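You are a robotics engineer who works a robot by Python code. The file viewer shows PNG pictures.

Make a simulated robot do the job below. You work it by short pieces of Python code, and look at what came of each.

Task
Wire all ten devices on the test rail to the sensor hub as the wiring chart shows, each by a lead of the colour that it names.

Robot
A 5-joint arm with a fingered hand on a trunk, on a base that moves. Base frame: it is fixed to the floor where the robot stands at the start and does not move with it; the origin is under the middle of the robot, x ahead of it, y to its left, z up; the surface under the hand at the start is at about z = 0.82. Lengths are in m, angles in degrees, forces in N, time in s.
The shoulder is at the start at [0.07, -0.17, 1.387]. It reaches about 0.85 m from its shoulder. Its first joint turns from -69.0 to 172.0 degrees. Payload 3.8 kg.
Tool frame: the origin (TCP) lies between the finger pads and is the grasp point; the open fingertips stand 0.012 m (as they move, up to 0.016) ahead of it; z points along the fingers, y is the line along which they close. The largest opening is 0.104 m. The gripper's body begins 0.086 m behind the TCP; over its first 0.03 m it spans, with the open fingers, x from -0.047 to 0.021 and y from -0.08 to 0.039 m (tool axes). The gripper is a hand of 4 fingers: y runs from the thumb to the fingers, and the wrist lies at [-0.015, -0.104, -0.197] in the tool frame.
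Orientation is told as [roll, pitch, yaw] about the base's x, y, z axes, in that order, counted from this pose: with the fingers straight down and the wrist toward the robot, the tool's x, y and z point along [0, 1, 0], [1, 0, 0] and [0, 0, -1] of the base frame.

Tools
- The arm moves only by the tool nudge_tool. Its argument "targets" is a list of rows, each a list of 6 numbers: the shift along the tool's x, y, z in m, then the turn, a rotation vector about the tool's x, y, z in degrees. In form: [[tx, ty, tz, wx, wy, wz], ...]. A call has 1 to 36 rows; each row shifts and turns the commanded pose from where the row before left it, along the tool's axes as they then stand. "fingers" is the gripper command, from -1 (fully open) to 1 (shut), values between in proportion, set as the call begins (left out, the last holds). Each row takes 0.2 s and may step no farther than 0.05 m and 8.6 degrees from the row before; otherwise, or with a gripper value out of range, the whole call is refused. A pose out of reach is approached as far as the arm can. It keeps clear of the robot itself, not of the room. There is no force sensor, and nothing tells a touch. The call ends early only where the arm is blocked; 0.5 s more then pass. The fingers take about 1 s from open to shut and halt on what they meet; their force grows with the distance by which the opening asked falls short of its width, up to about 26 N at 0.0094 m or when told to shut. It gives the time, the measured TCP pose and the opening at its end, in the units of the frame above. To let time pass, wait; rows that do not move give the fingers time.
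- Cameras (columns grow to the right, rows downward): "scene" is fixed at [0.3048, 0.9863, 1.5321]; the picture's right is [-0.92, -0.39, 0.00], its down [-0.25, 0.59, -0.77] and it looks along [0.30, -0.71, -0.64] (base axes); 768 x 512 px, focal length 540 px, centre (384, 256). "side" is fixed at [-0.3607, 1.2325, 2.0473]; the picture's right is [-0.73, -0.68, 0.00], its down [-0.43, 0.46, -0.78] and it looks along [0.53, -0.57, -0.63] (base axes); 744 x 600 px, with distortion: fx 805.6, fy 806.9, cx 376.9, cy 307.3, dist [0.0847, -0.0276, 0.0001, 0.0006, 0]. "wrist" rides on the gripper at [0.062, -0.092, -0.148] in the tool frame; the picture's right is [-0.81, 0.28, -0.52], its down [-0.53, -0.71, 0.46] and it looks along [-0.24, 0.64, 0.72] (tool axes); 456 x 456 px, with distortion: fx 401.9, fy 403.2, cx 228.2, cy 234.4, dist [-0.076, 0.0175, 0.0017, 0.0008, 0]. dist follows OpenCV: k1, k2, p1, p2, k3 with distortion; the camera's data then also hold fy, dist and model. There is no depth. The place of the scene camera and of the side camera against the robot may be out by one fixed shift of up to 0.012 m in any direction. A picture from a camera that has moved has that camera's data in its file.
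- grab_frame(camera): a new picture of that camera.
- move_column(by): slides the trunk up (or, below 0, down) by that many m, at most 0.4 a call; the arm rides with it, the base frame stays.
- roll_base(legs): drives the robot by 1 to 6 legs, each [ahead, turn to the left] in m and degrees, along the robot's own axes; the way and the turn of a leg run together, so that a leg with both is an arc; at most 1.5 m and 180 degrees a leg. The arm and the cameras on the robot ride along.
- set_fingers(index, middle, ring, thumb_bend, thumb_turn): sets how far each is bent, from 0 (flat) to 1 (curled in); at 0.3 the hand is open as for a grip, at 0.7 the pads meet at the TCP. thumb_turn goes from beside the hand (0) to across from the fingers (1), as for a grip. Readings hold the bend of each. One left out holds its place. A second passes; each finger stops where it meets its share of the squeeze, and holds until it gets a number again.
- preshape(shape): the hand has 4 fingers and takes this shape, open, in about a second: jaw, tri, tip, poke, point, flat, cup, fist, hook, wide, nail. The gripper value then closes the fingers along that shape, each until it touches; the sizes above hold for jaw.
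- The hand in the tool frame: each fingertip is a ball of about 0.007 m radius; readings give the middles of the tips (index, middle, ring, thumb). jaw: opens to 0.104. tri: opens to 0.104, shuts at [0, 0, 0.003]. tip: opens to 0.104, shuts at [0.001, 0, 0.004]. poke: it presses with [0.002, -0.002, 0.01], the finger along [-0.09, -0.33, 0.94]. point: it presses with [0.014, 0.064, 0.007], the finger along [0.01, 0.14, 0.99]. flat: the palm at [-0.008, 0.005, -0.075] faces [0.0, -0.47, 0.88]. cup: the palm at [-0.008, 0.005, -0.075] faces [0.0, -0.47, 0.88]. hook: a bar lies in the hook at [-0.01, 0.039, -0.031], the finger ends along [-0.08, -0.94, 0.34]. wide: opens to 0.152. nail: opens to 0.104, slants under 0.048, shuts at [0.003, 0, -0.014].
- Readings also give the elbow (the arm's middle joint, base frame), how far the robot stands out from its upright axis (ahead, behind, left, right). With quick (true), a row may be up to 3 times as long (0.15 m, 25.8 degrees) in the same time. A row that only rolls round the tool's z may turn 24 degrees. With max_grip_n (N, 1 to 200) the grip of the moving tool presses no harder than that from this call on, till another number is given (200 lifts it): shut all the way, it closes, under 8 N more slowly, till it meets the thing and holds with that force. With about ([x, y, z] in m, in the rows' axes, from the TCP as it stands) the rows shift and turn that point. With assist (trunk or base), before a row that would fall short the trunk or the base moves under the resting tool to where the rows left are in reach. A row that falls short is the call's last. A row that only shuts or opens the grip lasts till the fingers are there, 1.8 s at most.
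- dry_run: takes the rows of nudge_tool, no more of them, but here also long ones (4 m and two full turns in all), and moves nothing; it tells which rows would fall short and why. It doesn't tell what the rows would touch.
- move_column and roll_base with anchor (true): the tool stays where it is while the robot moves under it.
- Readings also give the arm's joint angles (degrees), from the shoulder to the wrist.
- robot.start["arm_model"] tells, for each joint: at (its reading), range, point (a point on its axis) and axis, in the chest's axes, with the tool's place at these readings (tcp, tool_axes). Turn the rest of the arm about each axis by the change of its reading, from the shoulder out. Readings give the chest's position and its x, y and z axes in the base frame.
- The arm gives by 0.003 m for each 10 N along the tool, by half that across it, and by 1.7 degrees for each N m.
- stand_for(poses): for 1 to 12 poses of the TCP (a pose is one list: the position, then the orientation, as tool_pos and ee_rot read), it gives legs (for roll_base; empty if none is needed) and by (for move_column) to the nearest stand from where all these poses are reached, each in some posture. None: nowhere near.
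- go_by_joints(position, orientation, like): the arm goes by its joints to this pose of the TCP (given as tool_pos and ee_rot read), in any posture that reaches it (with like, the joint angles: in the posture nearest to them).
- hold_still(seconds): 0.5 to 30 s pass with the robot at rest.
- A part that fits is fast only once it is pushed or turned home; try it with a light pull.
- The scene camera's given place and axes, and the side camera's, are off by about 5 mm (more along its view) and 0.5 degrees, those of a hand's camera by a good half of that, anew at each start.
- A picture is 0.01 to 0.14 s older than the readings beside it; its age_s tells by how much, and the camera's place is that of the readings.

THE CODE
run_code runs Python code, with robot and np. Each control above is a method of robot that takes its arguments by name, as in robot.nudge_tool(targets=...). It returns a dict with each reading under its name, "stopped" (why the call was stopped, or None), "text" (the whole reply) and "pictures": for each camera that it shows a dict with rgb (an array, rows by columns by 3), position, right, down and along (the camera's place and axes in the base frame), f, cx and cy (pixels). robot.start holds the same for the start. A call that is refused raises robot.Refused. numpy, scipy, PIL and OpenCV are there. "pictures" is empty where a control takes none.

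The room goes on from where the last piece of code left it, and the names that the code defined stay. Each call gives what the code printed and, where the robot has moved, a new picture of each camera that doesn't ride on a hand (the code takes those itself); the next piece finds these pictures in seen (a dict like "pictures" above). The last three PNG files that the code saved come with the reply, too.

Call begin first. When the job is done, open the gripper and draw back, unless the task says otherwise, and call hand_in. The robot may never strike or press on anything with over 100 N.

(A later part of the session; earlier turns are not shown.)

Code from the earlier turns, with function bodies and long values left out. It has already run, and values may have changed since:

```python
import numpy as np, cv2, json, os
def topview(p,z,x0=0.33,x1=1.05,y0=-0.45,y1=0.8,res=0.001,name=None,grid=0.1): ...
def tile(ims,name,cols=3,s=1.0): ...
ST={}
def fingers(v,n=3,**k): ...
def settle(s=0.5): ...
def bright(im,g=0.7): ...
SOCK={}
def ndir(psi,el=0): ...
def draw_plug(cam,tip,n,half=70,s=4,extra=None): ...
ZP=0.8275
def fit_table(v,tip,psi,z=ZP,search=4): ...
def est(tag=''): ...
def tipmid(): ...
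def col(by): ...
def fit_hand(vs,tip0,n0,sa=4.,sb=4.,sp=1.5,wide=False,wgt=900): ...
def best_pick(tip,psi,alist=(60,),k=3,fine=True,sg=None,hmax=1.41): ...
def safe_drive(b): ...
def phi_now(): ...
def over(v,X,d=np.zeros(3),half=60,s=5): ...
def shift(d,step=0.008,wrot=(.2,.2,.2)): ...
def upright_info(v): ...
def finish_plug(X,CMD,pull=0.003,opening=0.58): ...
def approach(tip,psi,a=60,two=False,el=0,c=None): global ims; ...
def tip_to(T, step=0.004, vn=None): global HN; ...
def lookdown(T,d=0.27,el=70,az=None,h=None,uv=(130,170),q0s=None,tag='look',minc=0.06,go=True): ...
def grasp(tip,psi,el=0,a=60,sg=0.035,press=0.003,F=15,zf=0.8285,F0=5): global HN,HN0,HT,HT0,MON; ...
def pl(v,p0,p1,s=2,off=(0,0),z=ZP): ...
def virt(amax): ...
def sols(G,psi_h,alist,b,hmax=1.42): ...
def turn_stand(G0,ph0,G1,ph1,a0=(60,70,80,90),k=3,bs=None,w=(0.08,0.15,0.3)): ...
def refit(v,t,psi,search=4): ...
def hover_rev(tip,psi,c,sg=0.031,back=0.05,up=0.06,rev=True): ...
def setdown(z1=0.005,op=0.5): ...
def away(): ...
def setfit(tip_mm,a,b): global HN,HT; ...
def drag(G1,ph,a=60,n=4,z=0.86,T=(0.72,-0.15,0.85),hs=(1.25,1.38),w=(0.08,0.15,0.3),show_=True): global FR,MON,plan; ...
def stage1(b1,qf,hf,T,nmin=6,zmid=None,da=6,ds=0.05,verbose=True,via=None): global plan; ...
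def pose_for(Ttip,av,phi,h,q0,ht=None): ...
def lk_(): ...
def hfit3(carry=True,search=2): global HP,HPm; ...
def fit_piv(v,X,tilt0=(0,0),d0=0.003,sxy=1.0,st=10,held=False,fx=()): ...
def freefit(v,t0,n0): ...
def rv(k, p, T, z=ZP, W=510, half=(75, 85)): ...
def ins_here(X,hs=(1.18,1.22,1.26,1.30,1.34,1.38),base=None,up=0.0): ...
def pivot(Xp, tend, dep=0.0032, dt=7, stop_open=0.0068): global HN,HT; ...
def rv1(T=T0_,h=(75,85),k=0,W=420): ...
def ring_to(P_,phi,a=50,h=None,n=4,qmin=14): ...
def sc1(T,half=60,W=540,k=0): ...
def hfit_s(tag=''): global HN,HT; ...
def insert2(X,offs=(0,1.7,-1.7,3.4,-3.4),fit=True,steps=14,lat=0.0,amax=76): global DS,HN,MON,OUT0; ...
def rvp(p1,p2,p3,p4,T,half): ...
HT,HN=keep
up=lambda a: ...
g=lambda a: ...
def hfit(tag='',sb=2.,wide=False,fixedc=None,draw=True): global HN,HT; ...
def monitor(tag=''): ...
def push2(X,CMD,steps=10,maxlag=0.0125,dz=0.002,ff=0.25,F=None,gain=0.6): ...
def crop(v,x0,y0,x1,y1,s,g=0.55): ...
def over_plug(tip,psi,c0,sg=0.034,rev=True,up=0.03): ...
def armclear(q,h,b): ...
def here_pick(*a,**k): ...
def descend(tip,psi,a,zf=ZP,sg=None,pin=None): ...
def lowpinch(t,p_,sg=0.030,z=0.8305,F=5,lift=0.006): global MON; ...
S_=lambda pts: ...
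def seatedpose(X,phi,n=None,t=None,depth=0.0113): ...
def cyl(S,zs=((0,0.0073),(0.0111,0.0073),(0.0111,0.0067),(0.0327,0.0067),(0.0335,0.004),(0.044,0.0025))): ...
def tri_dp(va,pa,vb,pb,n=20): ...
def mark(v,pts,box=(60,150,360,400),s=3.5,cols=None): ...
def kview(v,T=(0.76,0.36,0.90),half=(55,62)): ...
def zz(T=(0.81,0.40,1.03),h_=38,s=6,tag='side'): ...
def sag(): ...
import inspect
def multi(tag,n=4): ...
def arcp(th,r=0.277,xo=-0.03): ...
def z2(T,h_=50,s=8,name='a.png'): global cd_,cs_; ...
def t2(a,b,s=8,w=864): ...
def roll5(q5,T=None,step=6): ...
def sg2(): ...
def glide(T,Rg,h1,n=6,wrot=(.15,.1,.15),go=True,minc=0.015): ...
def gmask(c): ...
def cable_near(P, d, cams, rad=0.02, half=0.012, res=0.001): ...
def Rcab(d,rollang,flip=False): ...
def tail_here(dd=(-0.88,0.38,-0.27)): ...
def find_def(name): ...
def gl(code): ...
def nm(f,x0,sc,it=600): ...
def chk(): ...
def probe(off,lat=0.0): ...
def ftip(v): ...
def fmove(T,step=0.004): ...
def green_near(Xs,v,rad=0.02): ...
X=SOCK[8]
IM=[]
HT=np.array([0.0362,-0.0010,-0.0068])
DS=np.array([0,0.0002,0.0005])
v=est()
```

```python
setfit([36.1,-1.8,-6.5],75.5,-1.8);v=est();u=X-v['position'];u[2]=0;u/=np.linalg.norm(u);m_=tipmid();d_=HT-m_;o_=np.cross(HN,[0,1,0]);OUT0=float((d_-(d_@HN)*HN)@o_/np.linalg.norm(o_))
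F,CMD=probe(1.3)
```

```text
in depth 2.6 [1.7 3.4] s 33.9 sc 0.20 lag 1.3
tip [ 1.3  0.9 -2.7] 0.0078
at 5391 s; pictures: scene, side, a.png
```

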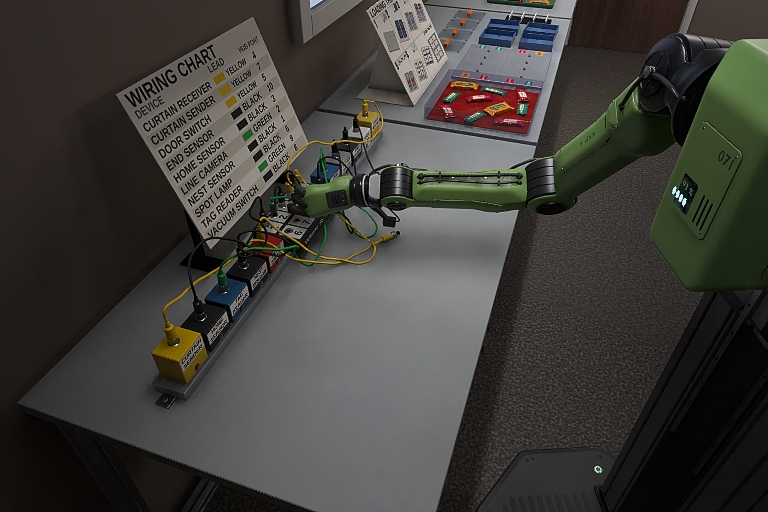

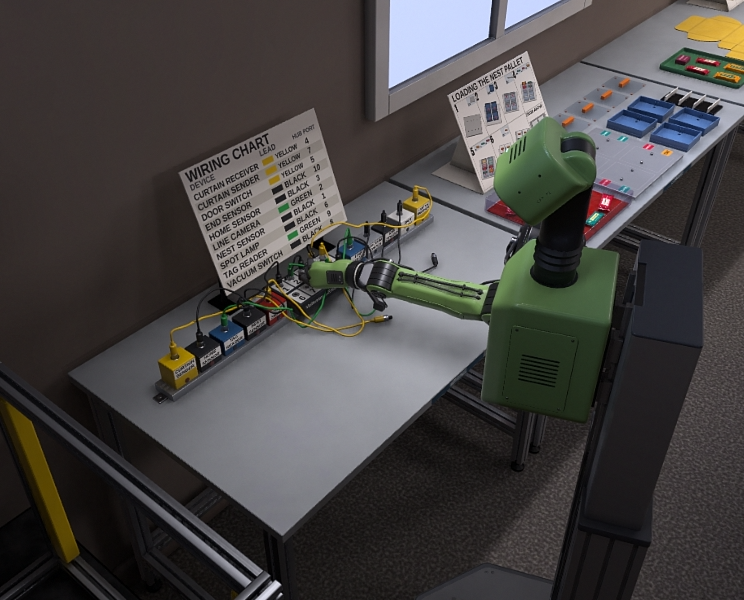

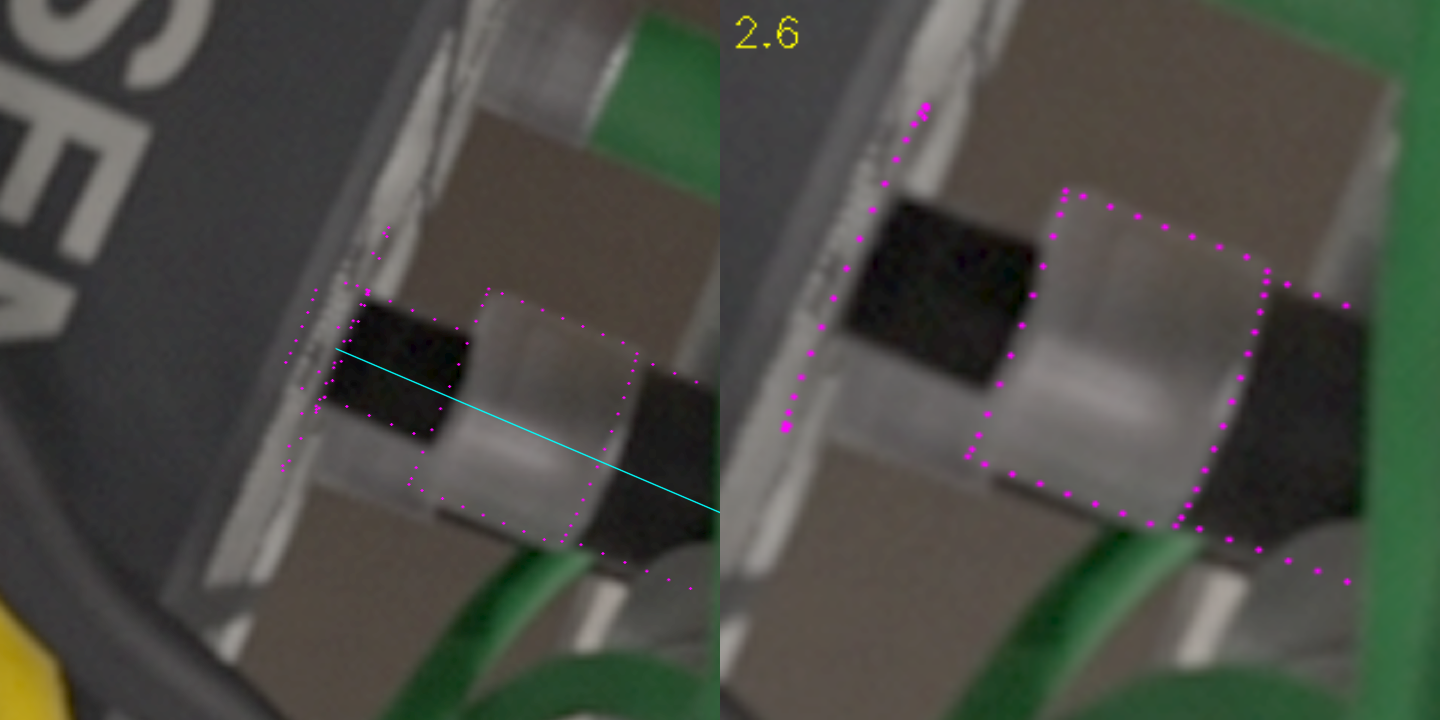

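```python
F,CMD=push2(X,CMD,10,F=F)
```

```text
push 0 model tip [ 1.4 -0.4 -4.6] | depth 4.3 tilt [2.3 3.5] s 34.3 lag [0.9 0.2 1.3] open 0.0077 sc 0.20 
push 1 model tip [ 0.1 -1.  -4.6] | depth 4.1 tilt [-0.7  2.1] s 34.1 lag [0.4 1.  3.3] open 0.0078 sc 0.19 
push 2 model tip [-0.2 -1.1 -7.1] | depth 5.9 tilt [-0.8 -0.1] s 33.5 lag [-0.   2.   2.9] open 0.0078 sc 0.19 
push 3 model tip [-0.2 -1.3 -7.3] | depth 6.3 tilt [-0.2 -0.8] s 33.6 lag [-0.1  2.3  4.7] open 0.0078 sc 0.19 
push 4 model tip [ 0.5 -1.5 -8. ] | depth 6.7 tilt [-1.   0.3] s 33.4 lag [0.7 2.3 6.1] open 0.0078 sc 0.18 
push 5 model tip [-0.3 -2.2 -9.1] | depth 7.3 tilt [-1.3 -0.8] s 32.9 lag [-0.1  2.   6.9] open 0.0078 sc 0.18 
push 6 model tip [ -0.3  -1.3 -10. ] | depth 7.5 tilt [-1.5  0.1] s 32.6 lag [-0.3  3.2  8. ] open 0.0078 sc 0.18 
push 7 model tip [  0.4  -2.3 -12.8] | depth 10.6 tilt [ 5.  -3.6] s 32.5 lag [0.2 2.7 7.2] open 0.0079 sc 0.12
at 5403 s; pictures: scene, side, a.png
```

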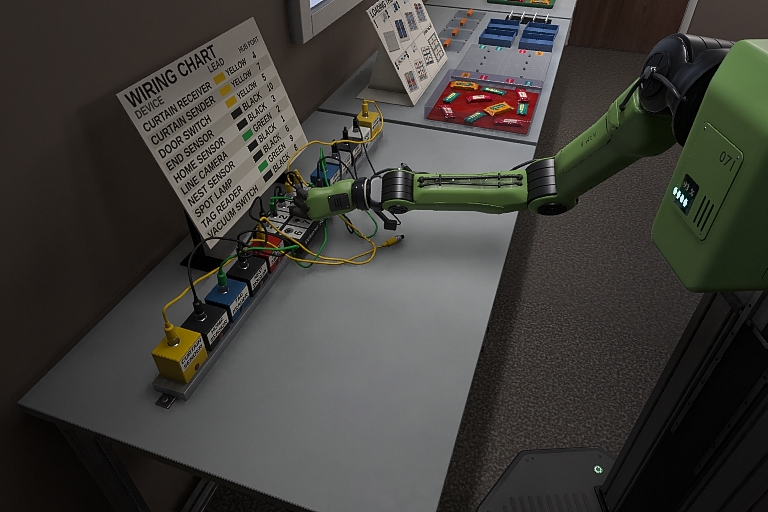

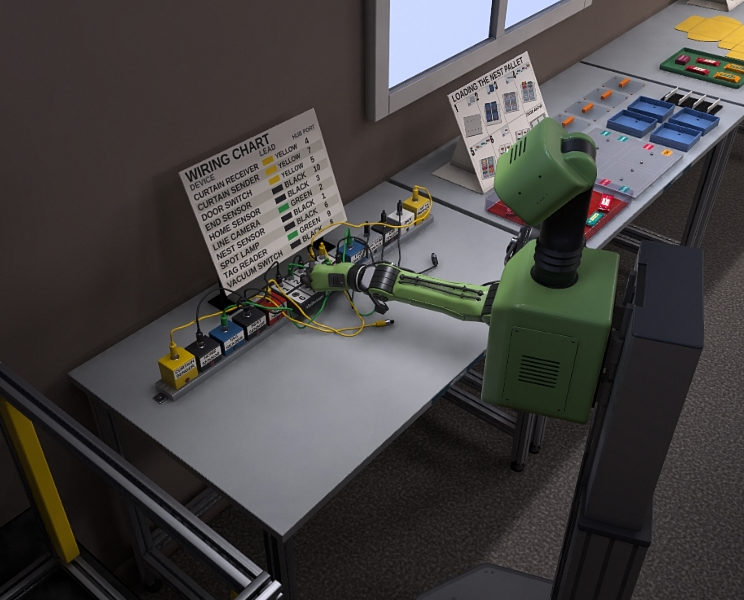

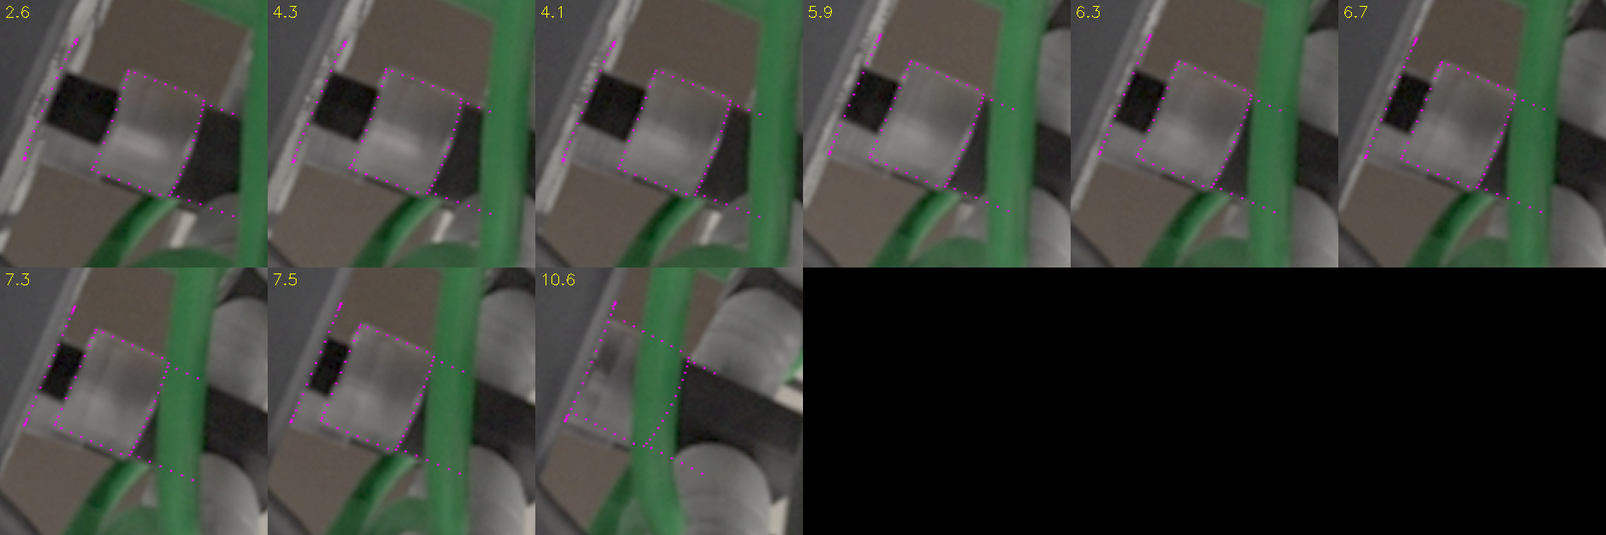

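```python
F,CMD=push2(X,CMD,1,dz=0.001);finish_plug(X,CMD,pull=0.002,opening=0.6);IM=[]
for d_ in ([-0.008,0.003,0.006],[-0.014,0.006,0.008],[-0.02,0.008,0.015]):
    shift(d_,0.004);settle();v=est();IM.append(crop(v,60,130,340,400,2))
tile(IM+[zz(X+[-0.02,0.02,0.03],45,6,'scene'),zz(X+[-0.02,0.02,0.03],45,6,'side')],'a.png',3)
```

```text
push 0 model tip [  0.   -2.6 -13.3] | depth 11.2 tilt [-0.9 -0.3] s 32.5 lag [-0.   2.6  7.7] open 0.0079 sc 0.15 
pull: depth 10.8 -> 10.7 lag [ 0.7  0.  -0.1]
released depth 10.2 [-5.5 -0. ] 0.0214
at 5415 s; pictures: scene, side, a.png
```

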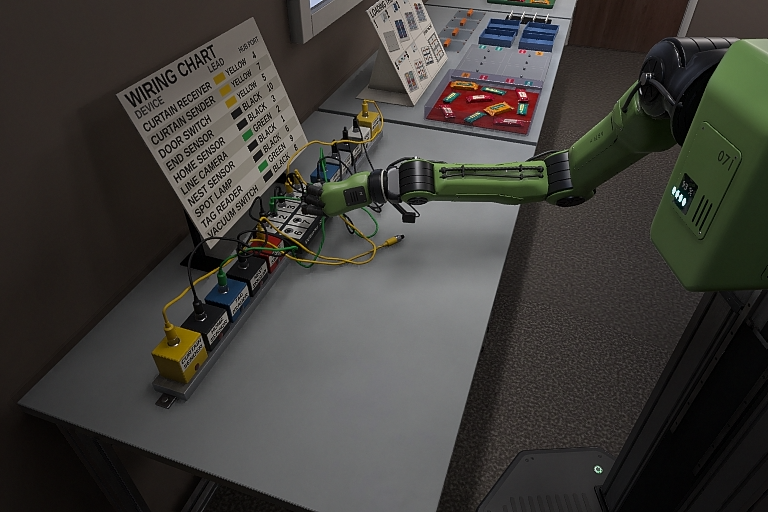

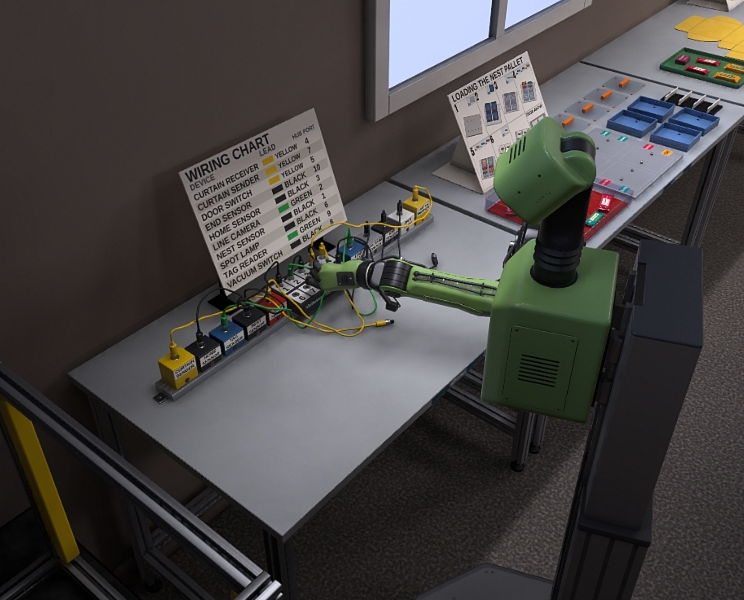

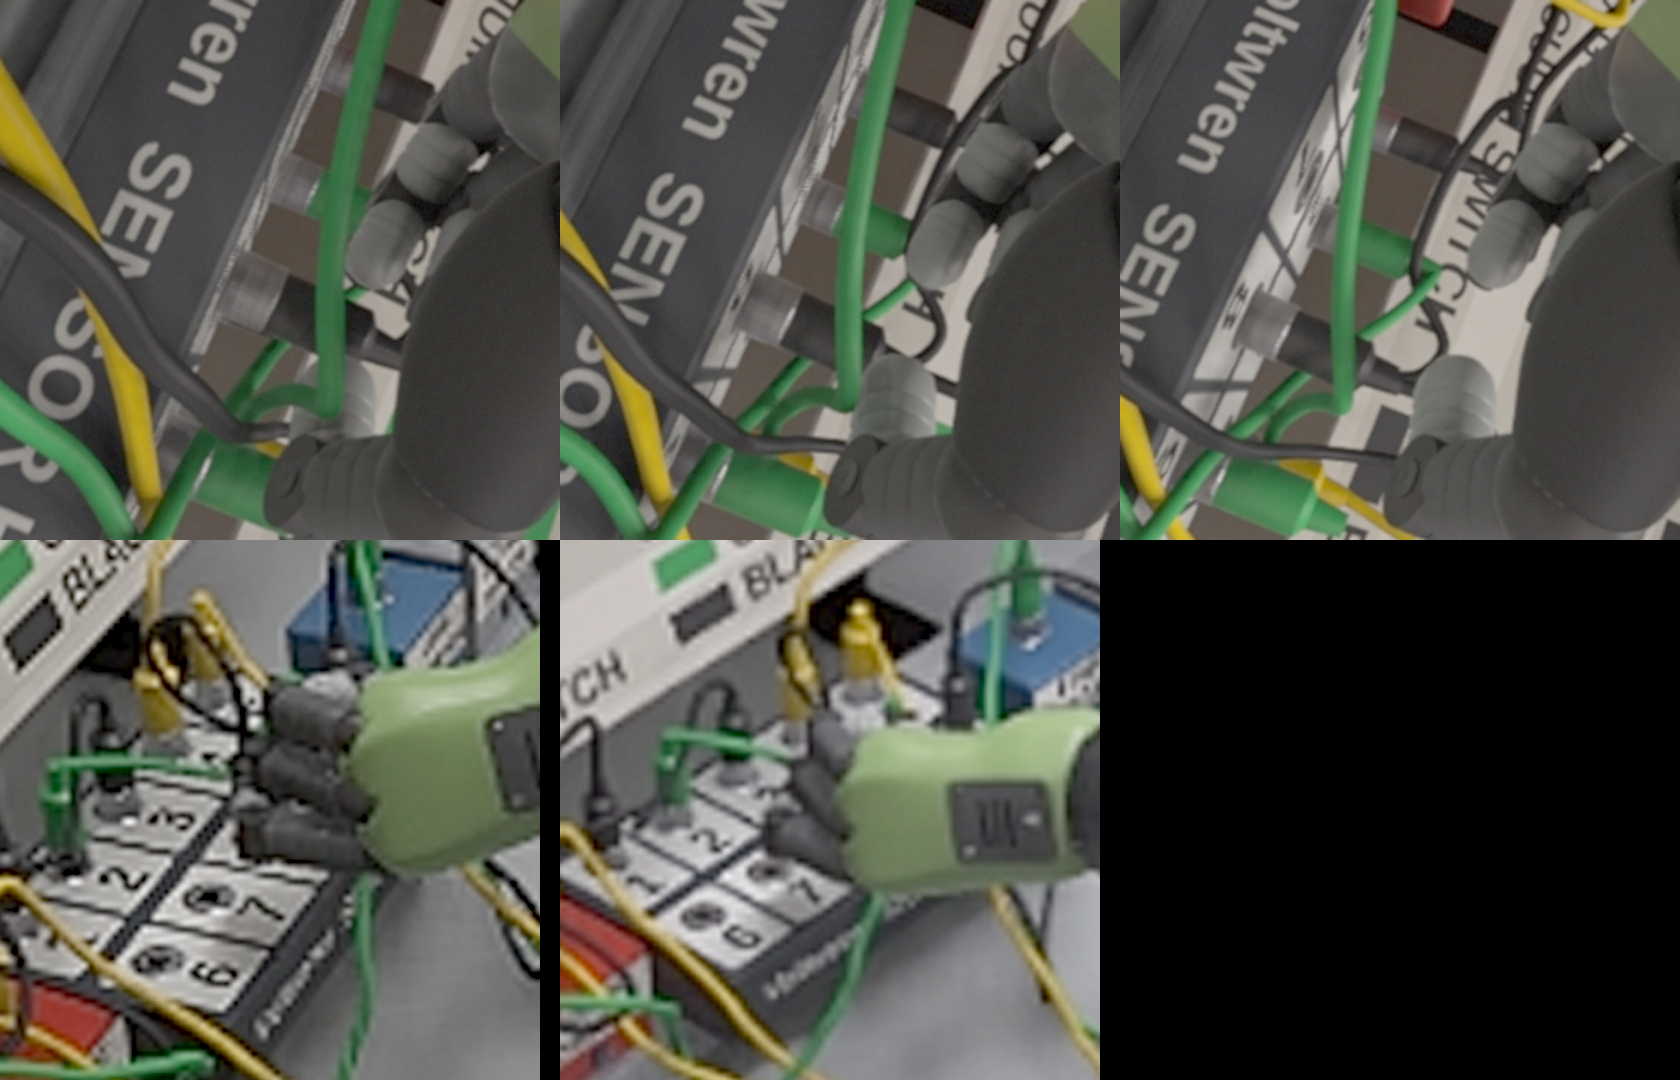

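```python
shift([-0.03,0.005,0.015],0.01);away();ims=[]
vt=lookdown((0.70,0.24,0.84),0.30,75,uv=(150,190));tile([crop(vt,0,0,456,456,2.2)],'b.png',1)
vu=lookdown((0.76,0.33,0.88),0.28,65,uv=(150,190));tile([crop(vu,0,0,456,456,2.2)],'a.png',1)
```

```text
look cost 0.32 [ 34.  17.  60. -90. -49.] 1.44
look cost 0.03 [ 35.  13.  64. -80. -47.] 1.44
at 5429 s; pictures: scene, side, b.png, a.png
```

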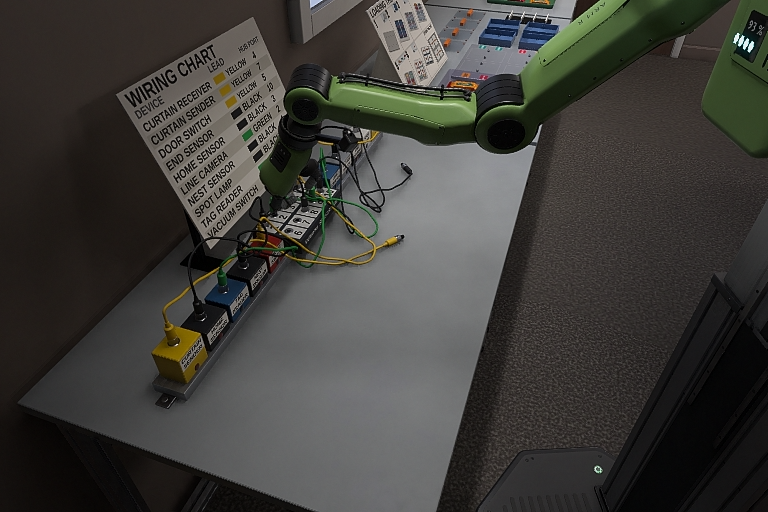

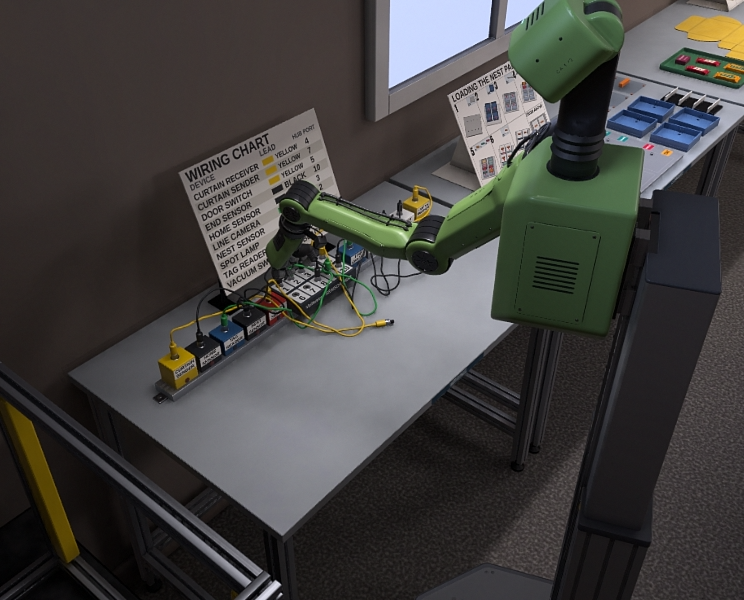

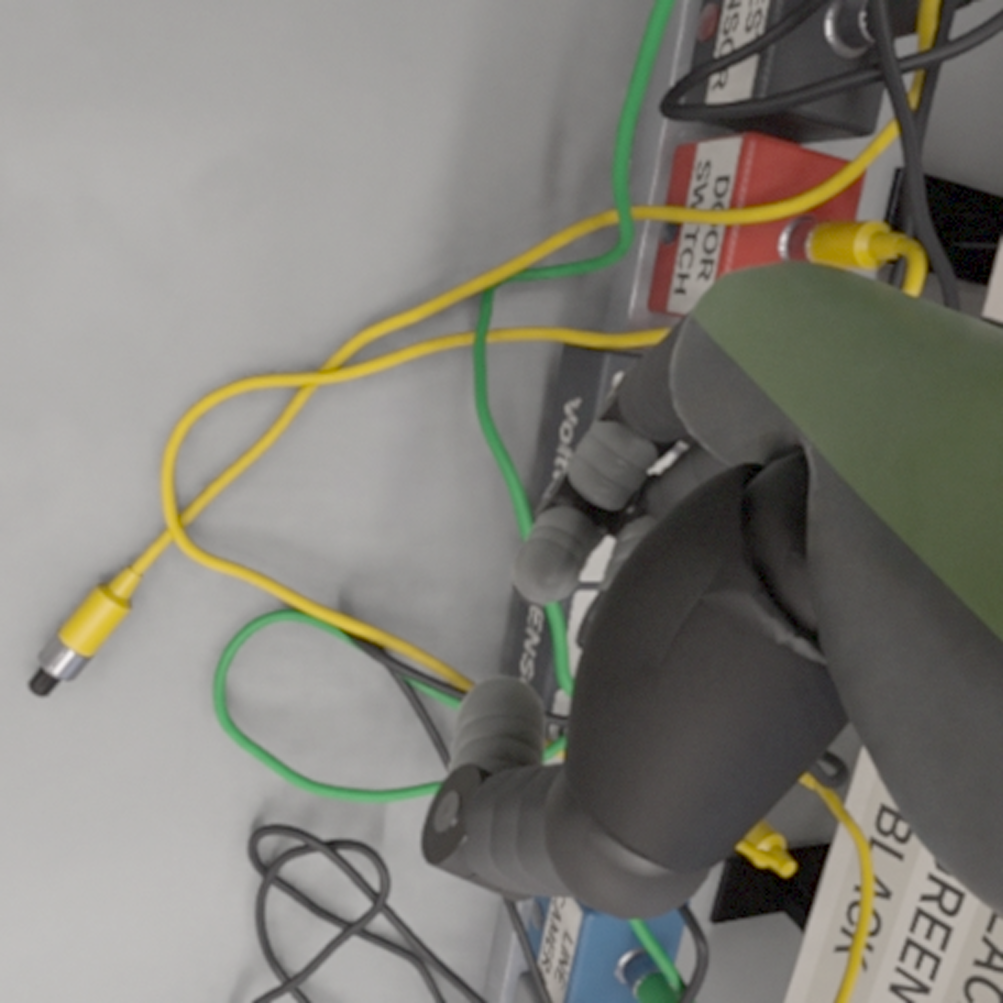

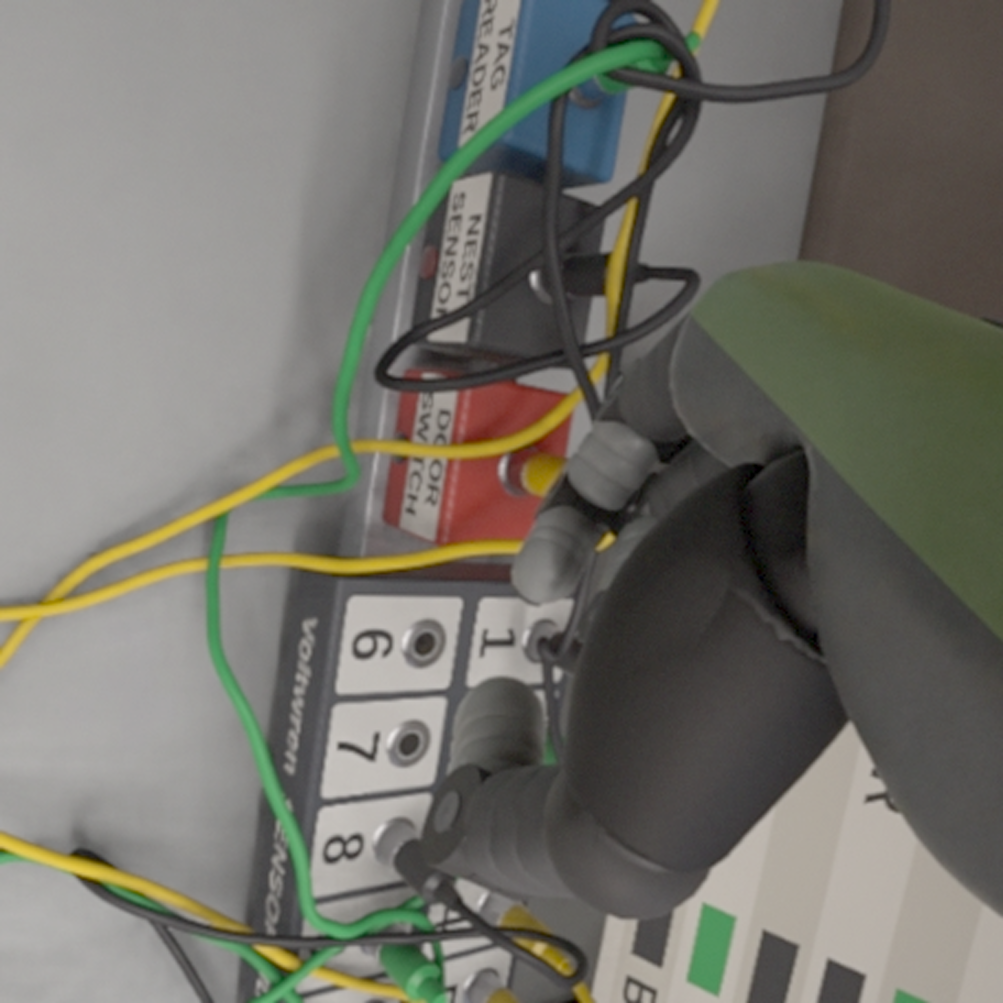

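```python
chk();t,ps=pl(vt,(37,690),(135,572),2.2);t,ps,s_=refit(vt,t,ps,5);print(t,ps,s_,ST['base'])
tile([topview(dict(vt,rgb=bright(vt['rgb'],0.7)),ZP,0.50,0.86,0.02,0.42,0.0005)],'a.png',1)
ts=turn_stand(t-0.03*ndir(ps),ps-180,np.array([0.57,0.36,0.8285]),-10,a0=(60,70,80,90),k=6)
```

```text
[0.6179 0.1281 0.8275] 238.92876521995578 0.2724643709651649 [ 0.0642  0.3282 26.3139]
0.67 [ 0.0642  0.3282 46.3139] 90 1.41 [-24.  41.  83. -56.  95.] -> 1.39 [   9.   16.   77. -109.  140.] er [ 9.  2. -0.] 0.0000
0.59 [ 0.0642  0.3282 46.3139] 80 1.39 [-33.  47.  90. -49. 110.] -> 1.36 [   2.   18.   91. -109.  147.] er [15.  3. -0.] 0.0001
0.56 [ 0.0642  0.3282 36.3139] 90 1.36 [-15.  38.  93. -67.  81.] -> 1.36 [  11.   11.   83. -109.  132.] er [20.  3. -0.] 0.0001
0.47 [-0.0254  0.2839 36.3139] 90 1.33 [  4.  34.  80. -70.  69.] -> 1.31 [  29.   12.   67. -109.  129.] er [21.  3. -0.] 0.0000
0.46 [-0.1151  0.2395 46.3139] 90 1.37 [ 19.  36.  45. -52.  69.] -> 1.23 [  46.   22.   47. -109.  128.] er [17.  1. -0.] 0.0000
0.44 [-0.0254  0.2839 56.3139] 70 1.4 [-29.  49.  70. -31. 123.] -> 1.32 [   9.   27.   82. -109.  155.] er [10.  2. -0.] 0.0000
at 5429 s; pictures: a.png
```

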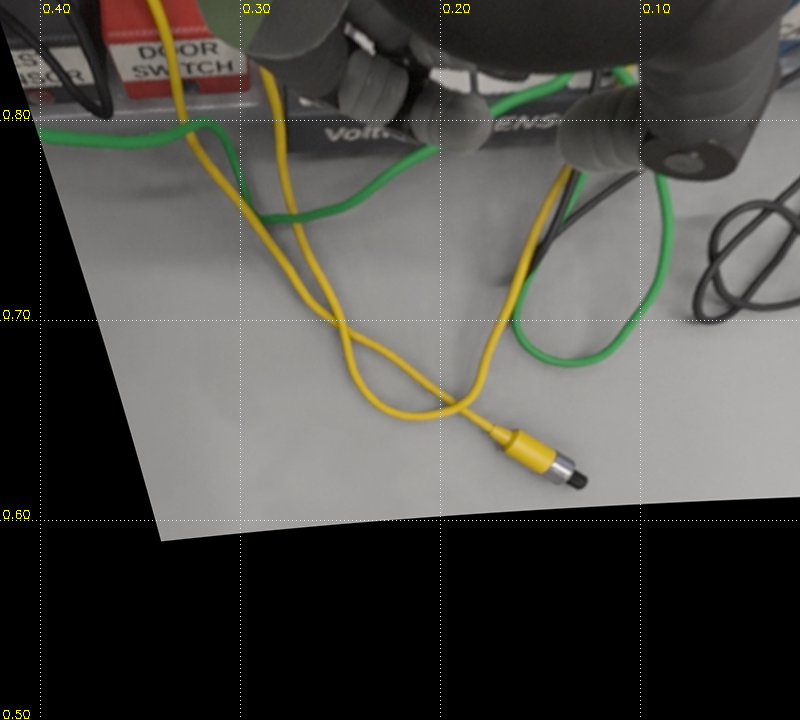

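```python
ts=turn_stand(t-0.03*ndir(ps),ps-180,np.array([0.565,0.31,0.8285]),0,a0=(60,70,80),k=4)
_,c0,c1=ts[0];safe_drive(c0['base']);c0=sorted(sols(t-0.03*ndir(ps),ps-180,(c0['a'],),ST['base']),key=lambda c:-c['score'])[0];print(c0)
fingers(0.5,3);v,t1,p1=hover_rev(t,ps,c0,sg=0.03,rev=True)
```

```text
0.67 [ 0.0642  0.3282 46.3139] 80 1.39 [-33.  47.  90. -49. 110.] -> 1.34 [  -6.   23.  101. -109.  140.] er [11.  1. -0.] 0.0000
0.56 [ 0.0642  0.3282 36.3139] 80 1.38 [-20.  39.  90. -53.  90.] -> 1.32 [  -0.   17.  104. -109.  130.] er [20.  2.  0.] 0.0001
0.50 [-0.0254  0.2839 56.3139] 70 1.4 [-29.  49.  70. -31. 123.] -> 1.31 [  -1.   33.   92. -109.  149.] er [5. 1. 0.] 0.0000
0.46 [-0.0254  0.2839 36.3139] 80 1.39 [  2.  32.  69. -50.  76.] -> 1.29 [  17.   17.   88. -109.  125.] er [22.  2.  0.] 0.0001
{'score': 1.0, 'base': array([ 0.0639,  0.3274, 46.0615]), 'h': np.float64(1.3862578785652053), 'q': array([-32.3131,  46.8639,  89.6017, -49.2204, 109.3726]), 'a': 80}
plug [0.6184 0.1271 0.8275] 239.00722455645837 0.25336767205943367
at 5440 s; pictures: scene, side, a.png
```

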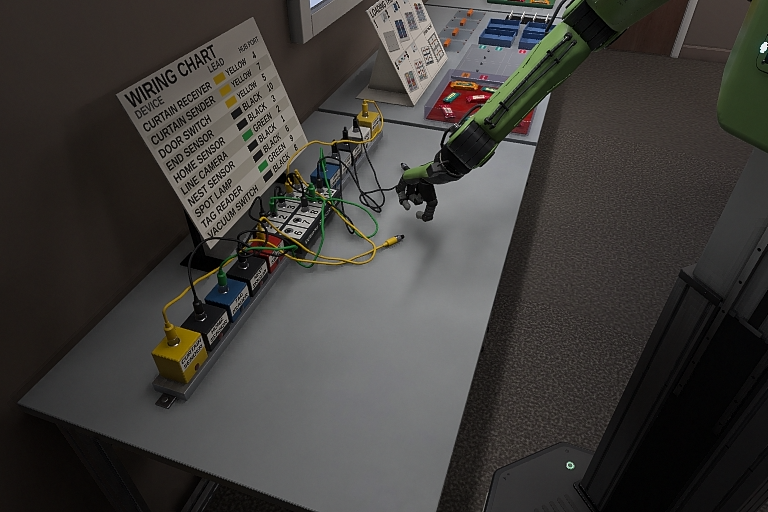

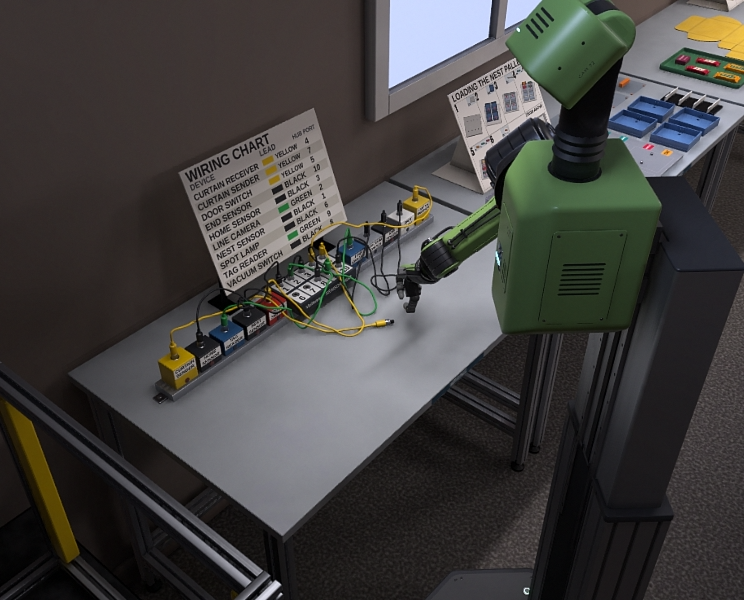

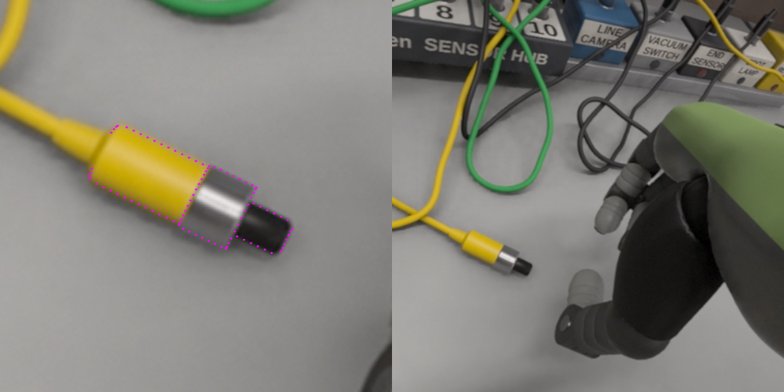

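```python
over_plug(t1,p1,c0,0.031,rev=True,up=0.025);v=lowpinch(t1,p1,sg=0.031,z=0.829,lift=0.012)
```

```text
start [-33.  47.  90. -50. 109.] 1.386 [0.  0.1 0. ]
tips z [np.float64(0.8296), np.float64(0.8305)] err [ 0.7  0.7 -2.5]
open 0.0095
open 0.0094
at 5449 s; pictures: scene, side, b.png
```

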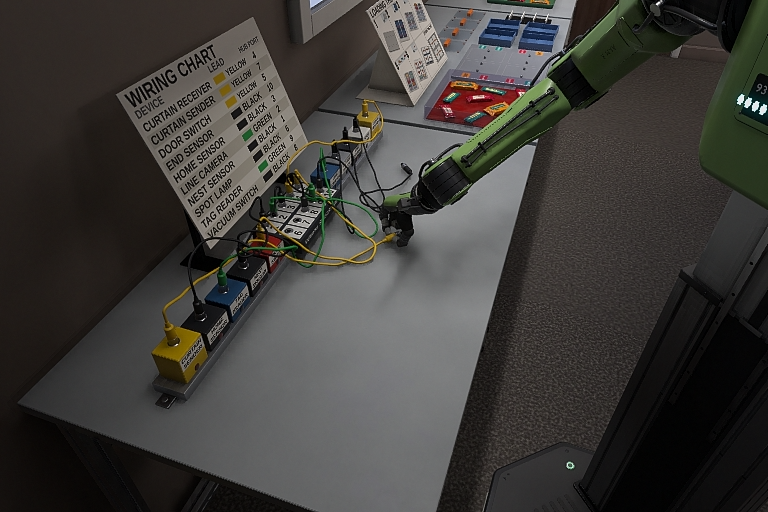

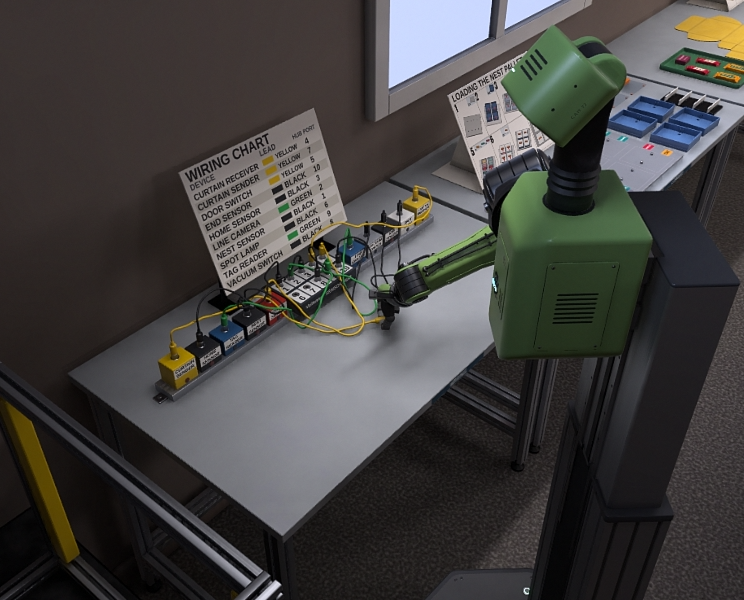

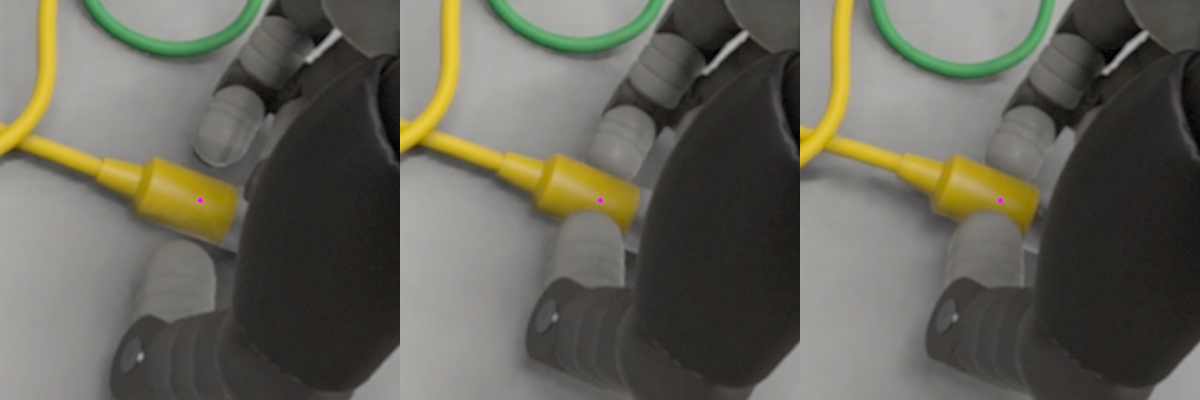

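```python
fingers(1.0,2,max_grip_n=10);IM=[]
for G_,ph_ in (([0.592,0.205],35),([0.567,0.265],18),([0.557,0.33],2)):
    v=drag(G_,ph_,a=80,n=3,z=0.843,hs=(1.32,1.39),show_=False);IM.append(zz((0.68,0.27,0.85),70,3.9,'scene'))
tile(IM,'a.png',3);tile([cv2.resize(bright(v['rgb'],0.6),(700,700))],'b.png',1)
```

```text
[-27.  40. 106. -84. 122.] 1.345 [2. 0. 0.] 0.0
open 0.0069 [0.593 0.208 0.842]
[ -16.   33.  115. -109.  128.] 1.296 [5. 0. 0.] 0.0
open 0.0069 [0.567 0.267 0.842]
[  -6.   21.  103. -109.  138.] 1.339 [14.  2. -0.] 0.0
open 0.0069 [0.558 0.331 0.842]
at 5465 s; pictures: scene, side, a.png, b.png
```

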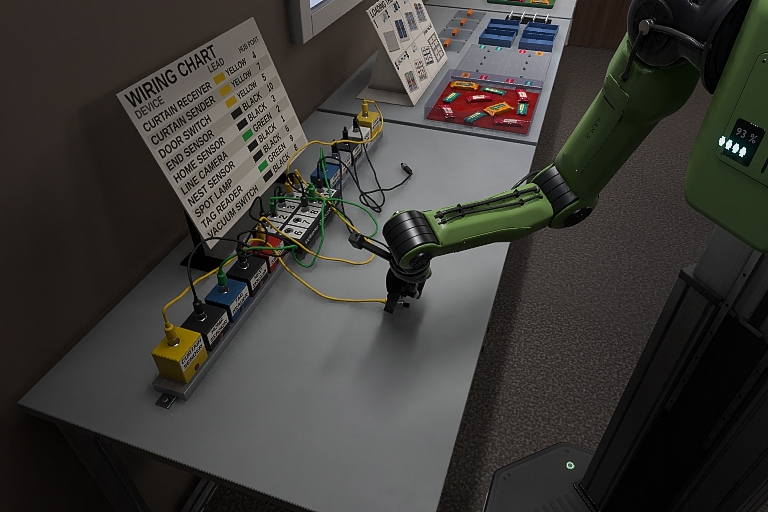

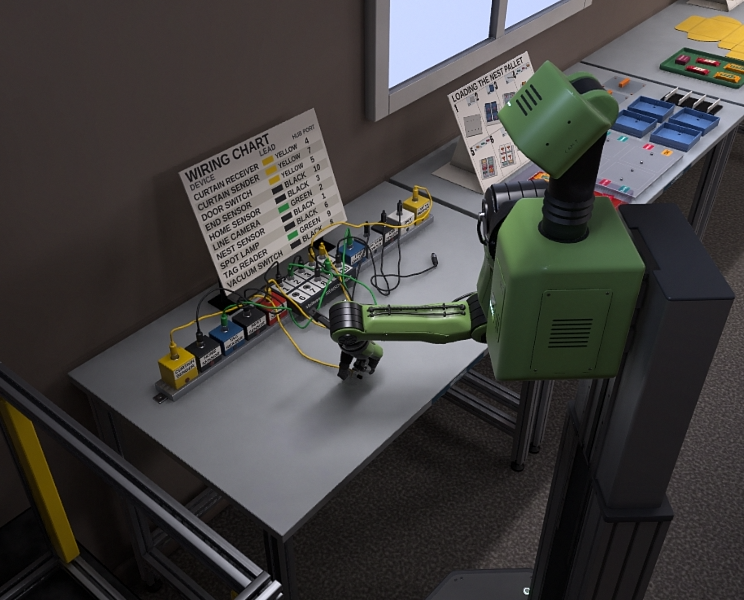

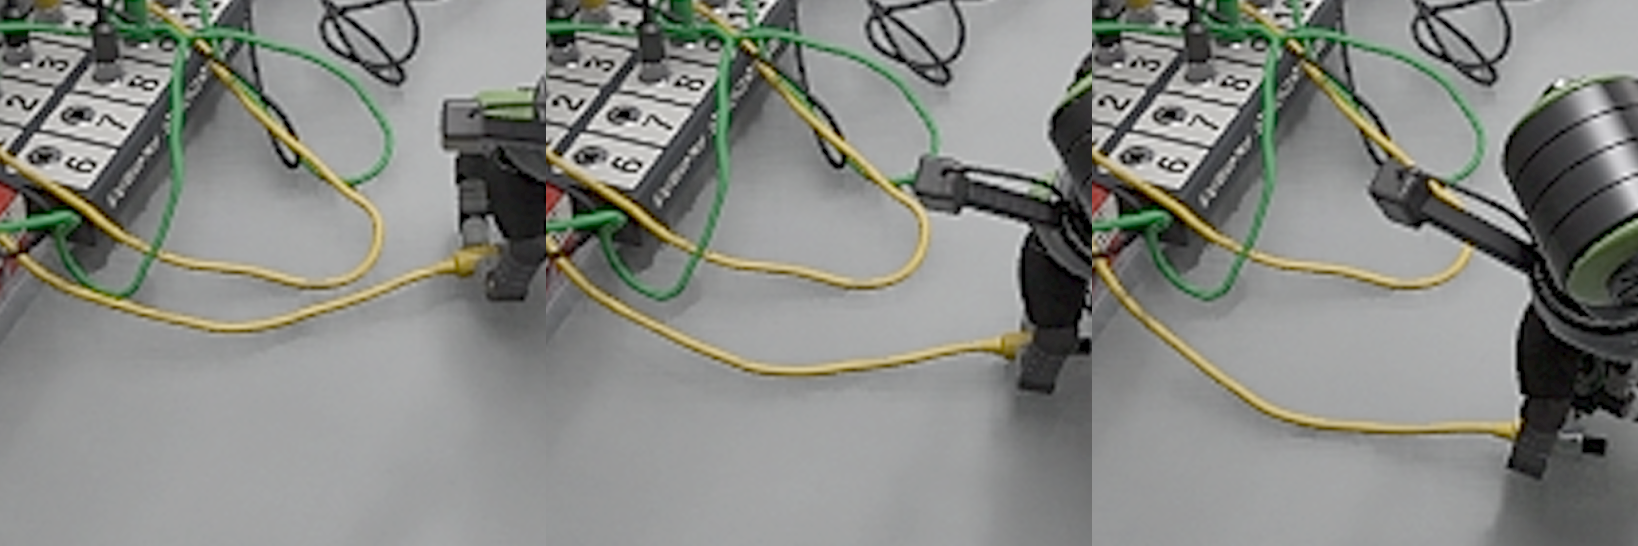

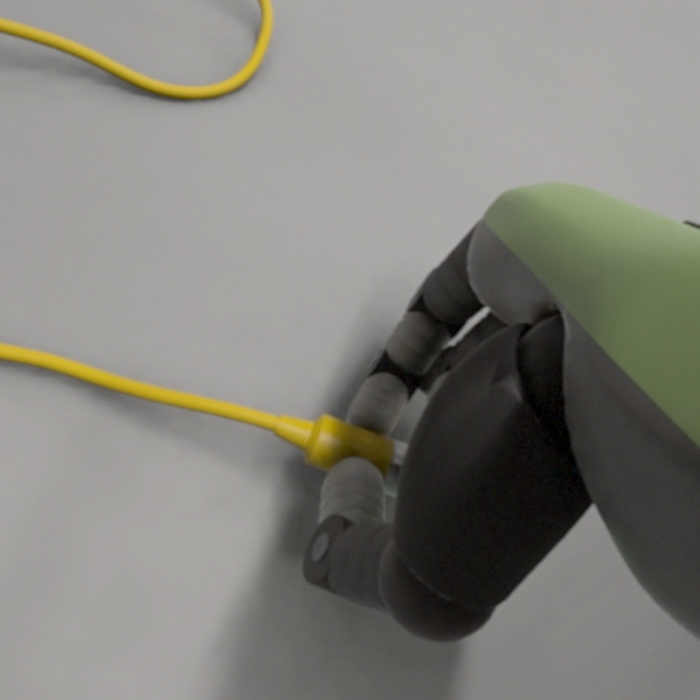

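```python
setdown();ims=[];va=lookdown((0.56,0.33,0.83),0.24,75,uv=(140,190));t,ps,s_=fit_table(va,np.array([0.527,0.33,ZP]),185,z=ZP,search=12);print(t,ps,s_);tile([draw_plug(va,t,ndir(ps),80,3.5),cv2.resize(bright(va['rgb']),(560,560))],'a.png',2);cs=best_pick(t,ps,(58,60),k=5)
```

```text
look cost 0.05 [ -11.   13.  105. -102.  140.] 1.44
[0.5261 0.328  0.8275] 185.73860582506757 0.25104845960682964
{'tot': np.float64(0.54), 'score': np.float64(0.886), 'base': array([ 0.04,  0.  , 80.  ]), 'h': np.float64(1.122), 'q': array([-46.326, 103.008,  76.914,  48.936, 112.231]), 'sl': np.float64(9.575), 'a': np.int64(58)}
{'tot': np.float64(0.518), 'score': np.float64(0.67), 'base': array([ 0. ,  0.2, 60. ]), 'h': np.float64(1.12), 'q': array([-50.608, 109.683,  79.076,  56.781,  99.647]), 'sl': np.float64(6.236), 'a': np.int64(60)}
{'tot': np.float64(0.513), 'score': np.float64(0.859), 'base': array([ 0.04,  0.  , 80.  ]), 'h': np.float64(1.131), 'q': array([-47.046, 103.042,  77.981,  46.22 , 110.653]), 'sl': np.float64(9.954), 'a': np.int64(60)}
{'tot': np.float64(0.504), 'score': np.float64(0.91), 'base': array([ 0.08, -0.1 , 90.  ]), 'h': np.float64(1.13), 'q': array([-45.334, 100.999,  76.266,  41.513, 116.69 ]), 'sl': np.float64(11.411), 'a': np.int64(60)}
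{'tot': np.float64(0.497), 'score': np.float64(0.562), 'base': array([ 0.099,  0.363, 36.037]), 'h': np.float64(1.125), 'q': array([-52.87 , 121.984,  99.947,  48.283,  88.957]), 'sl': np.float64(3.865), 'a': np.int64(60)}
at 5474 s; pictures: scene, side, a.png
```

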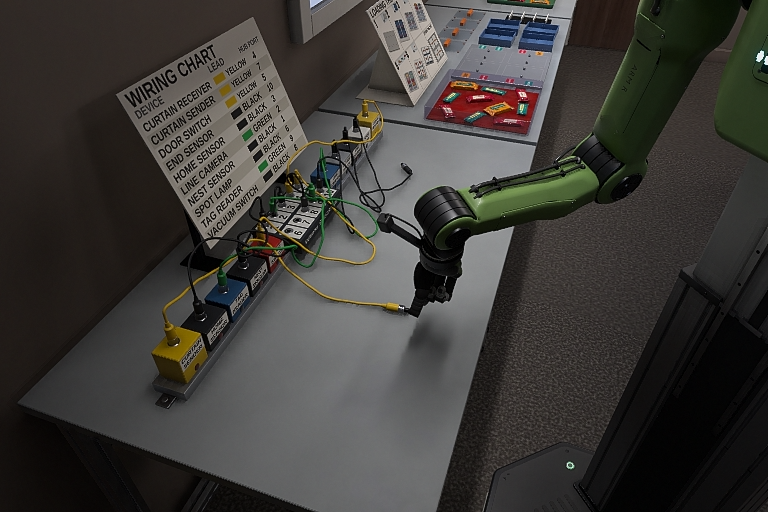

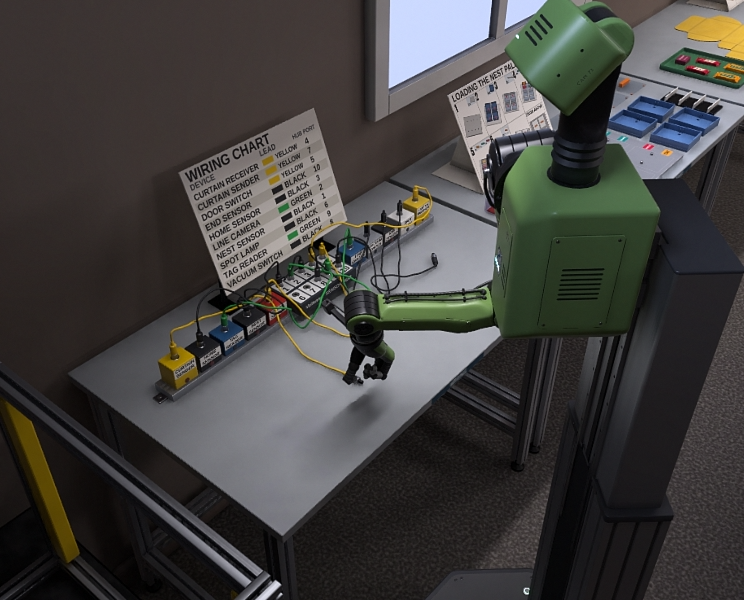

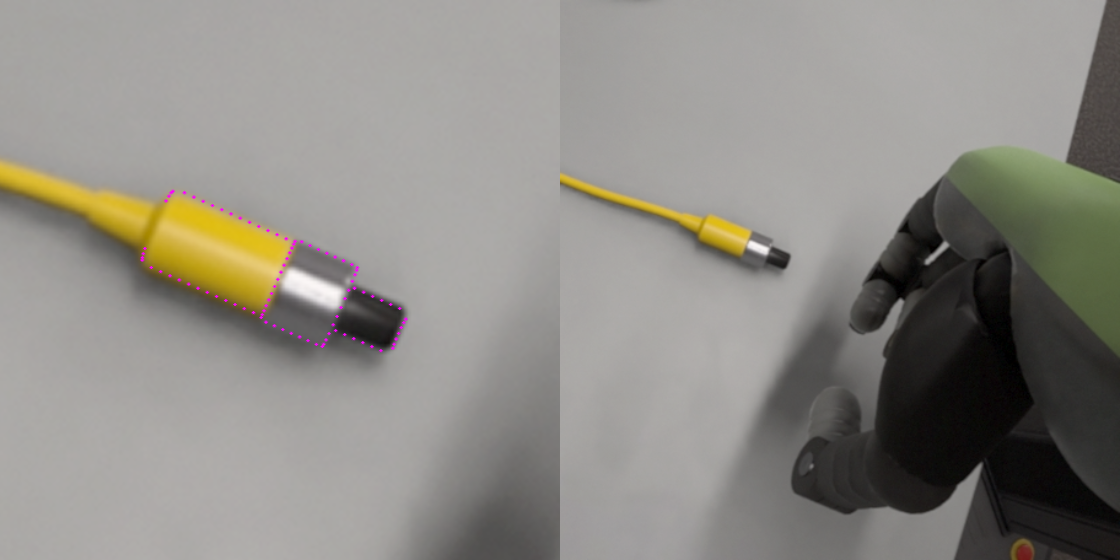

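```python
tip,psi,el=approach(t,ps,60,c=cs[4]);print(tip,psi,el,ST['base']);assert np.linalg.norm(tip-t)<0.004
X=SOCK[7];v=grasp(tip,psi,0,a=60,sg=0.035,F=20)
```

```text
plug [0.5264 0.3282 0.8275] 187.44895559432192 0.2589431374680277
[0.5264 0.3282 0.8275] 187.44895559432192 0 [ 0.0965  0.3627 35.944 ]
pre err [ 0.7748  0.9623 -1.0611] [ 0.1116  0.0963 -0.0308]
down [0.2756 1.3427 0.2293] [[0.0016, 0.0203, -0.0139], [-0.0088, -0.0045, -0.0473], [-0.0248, -0.0075, -0.0557], [0.0023, -0.0218, -0.0144]]
pressed z [np.float64(0.828), np.float64(0.8277)]
shut open 0.0101 tip [33.4 -0.6  3.9] ab [58.4  1.2] grip s 34.7 out 0.3 side 0.4 s 0.265
lift open 0.0094 tip [33.  -1.3  4.6] ab [58.8 -0.5] grip s 35.3 out -0.1 side 0.4 s 0.266
firm open 0.009 tip [33.9 -2.7  3.7] ab [59.3 -1.8] grip s 35.0 out -0.3 side 0.6 s 0.269
at 5502 s; pictures: scene, side, a.png, b.png
```

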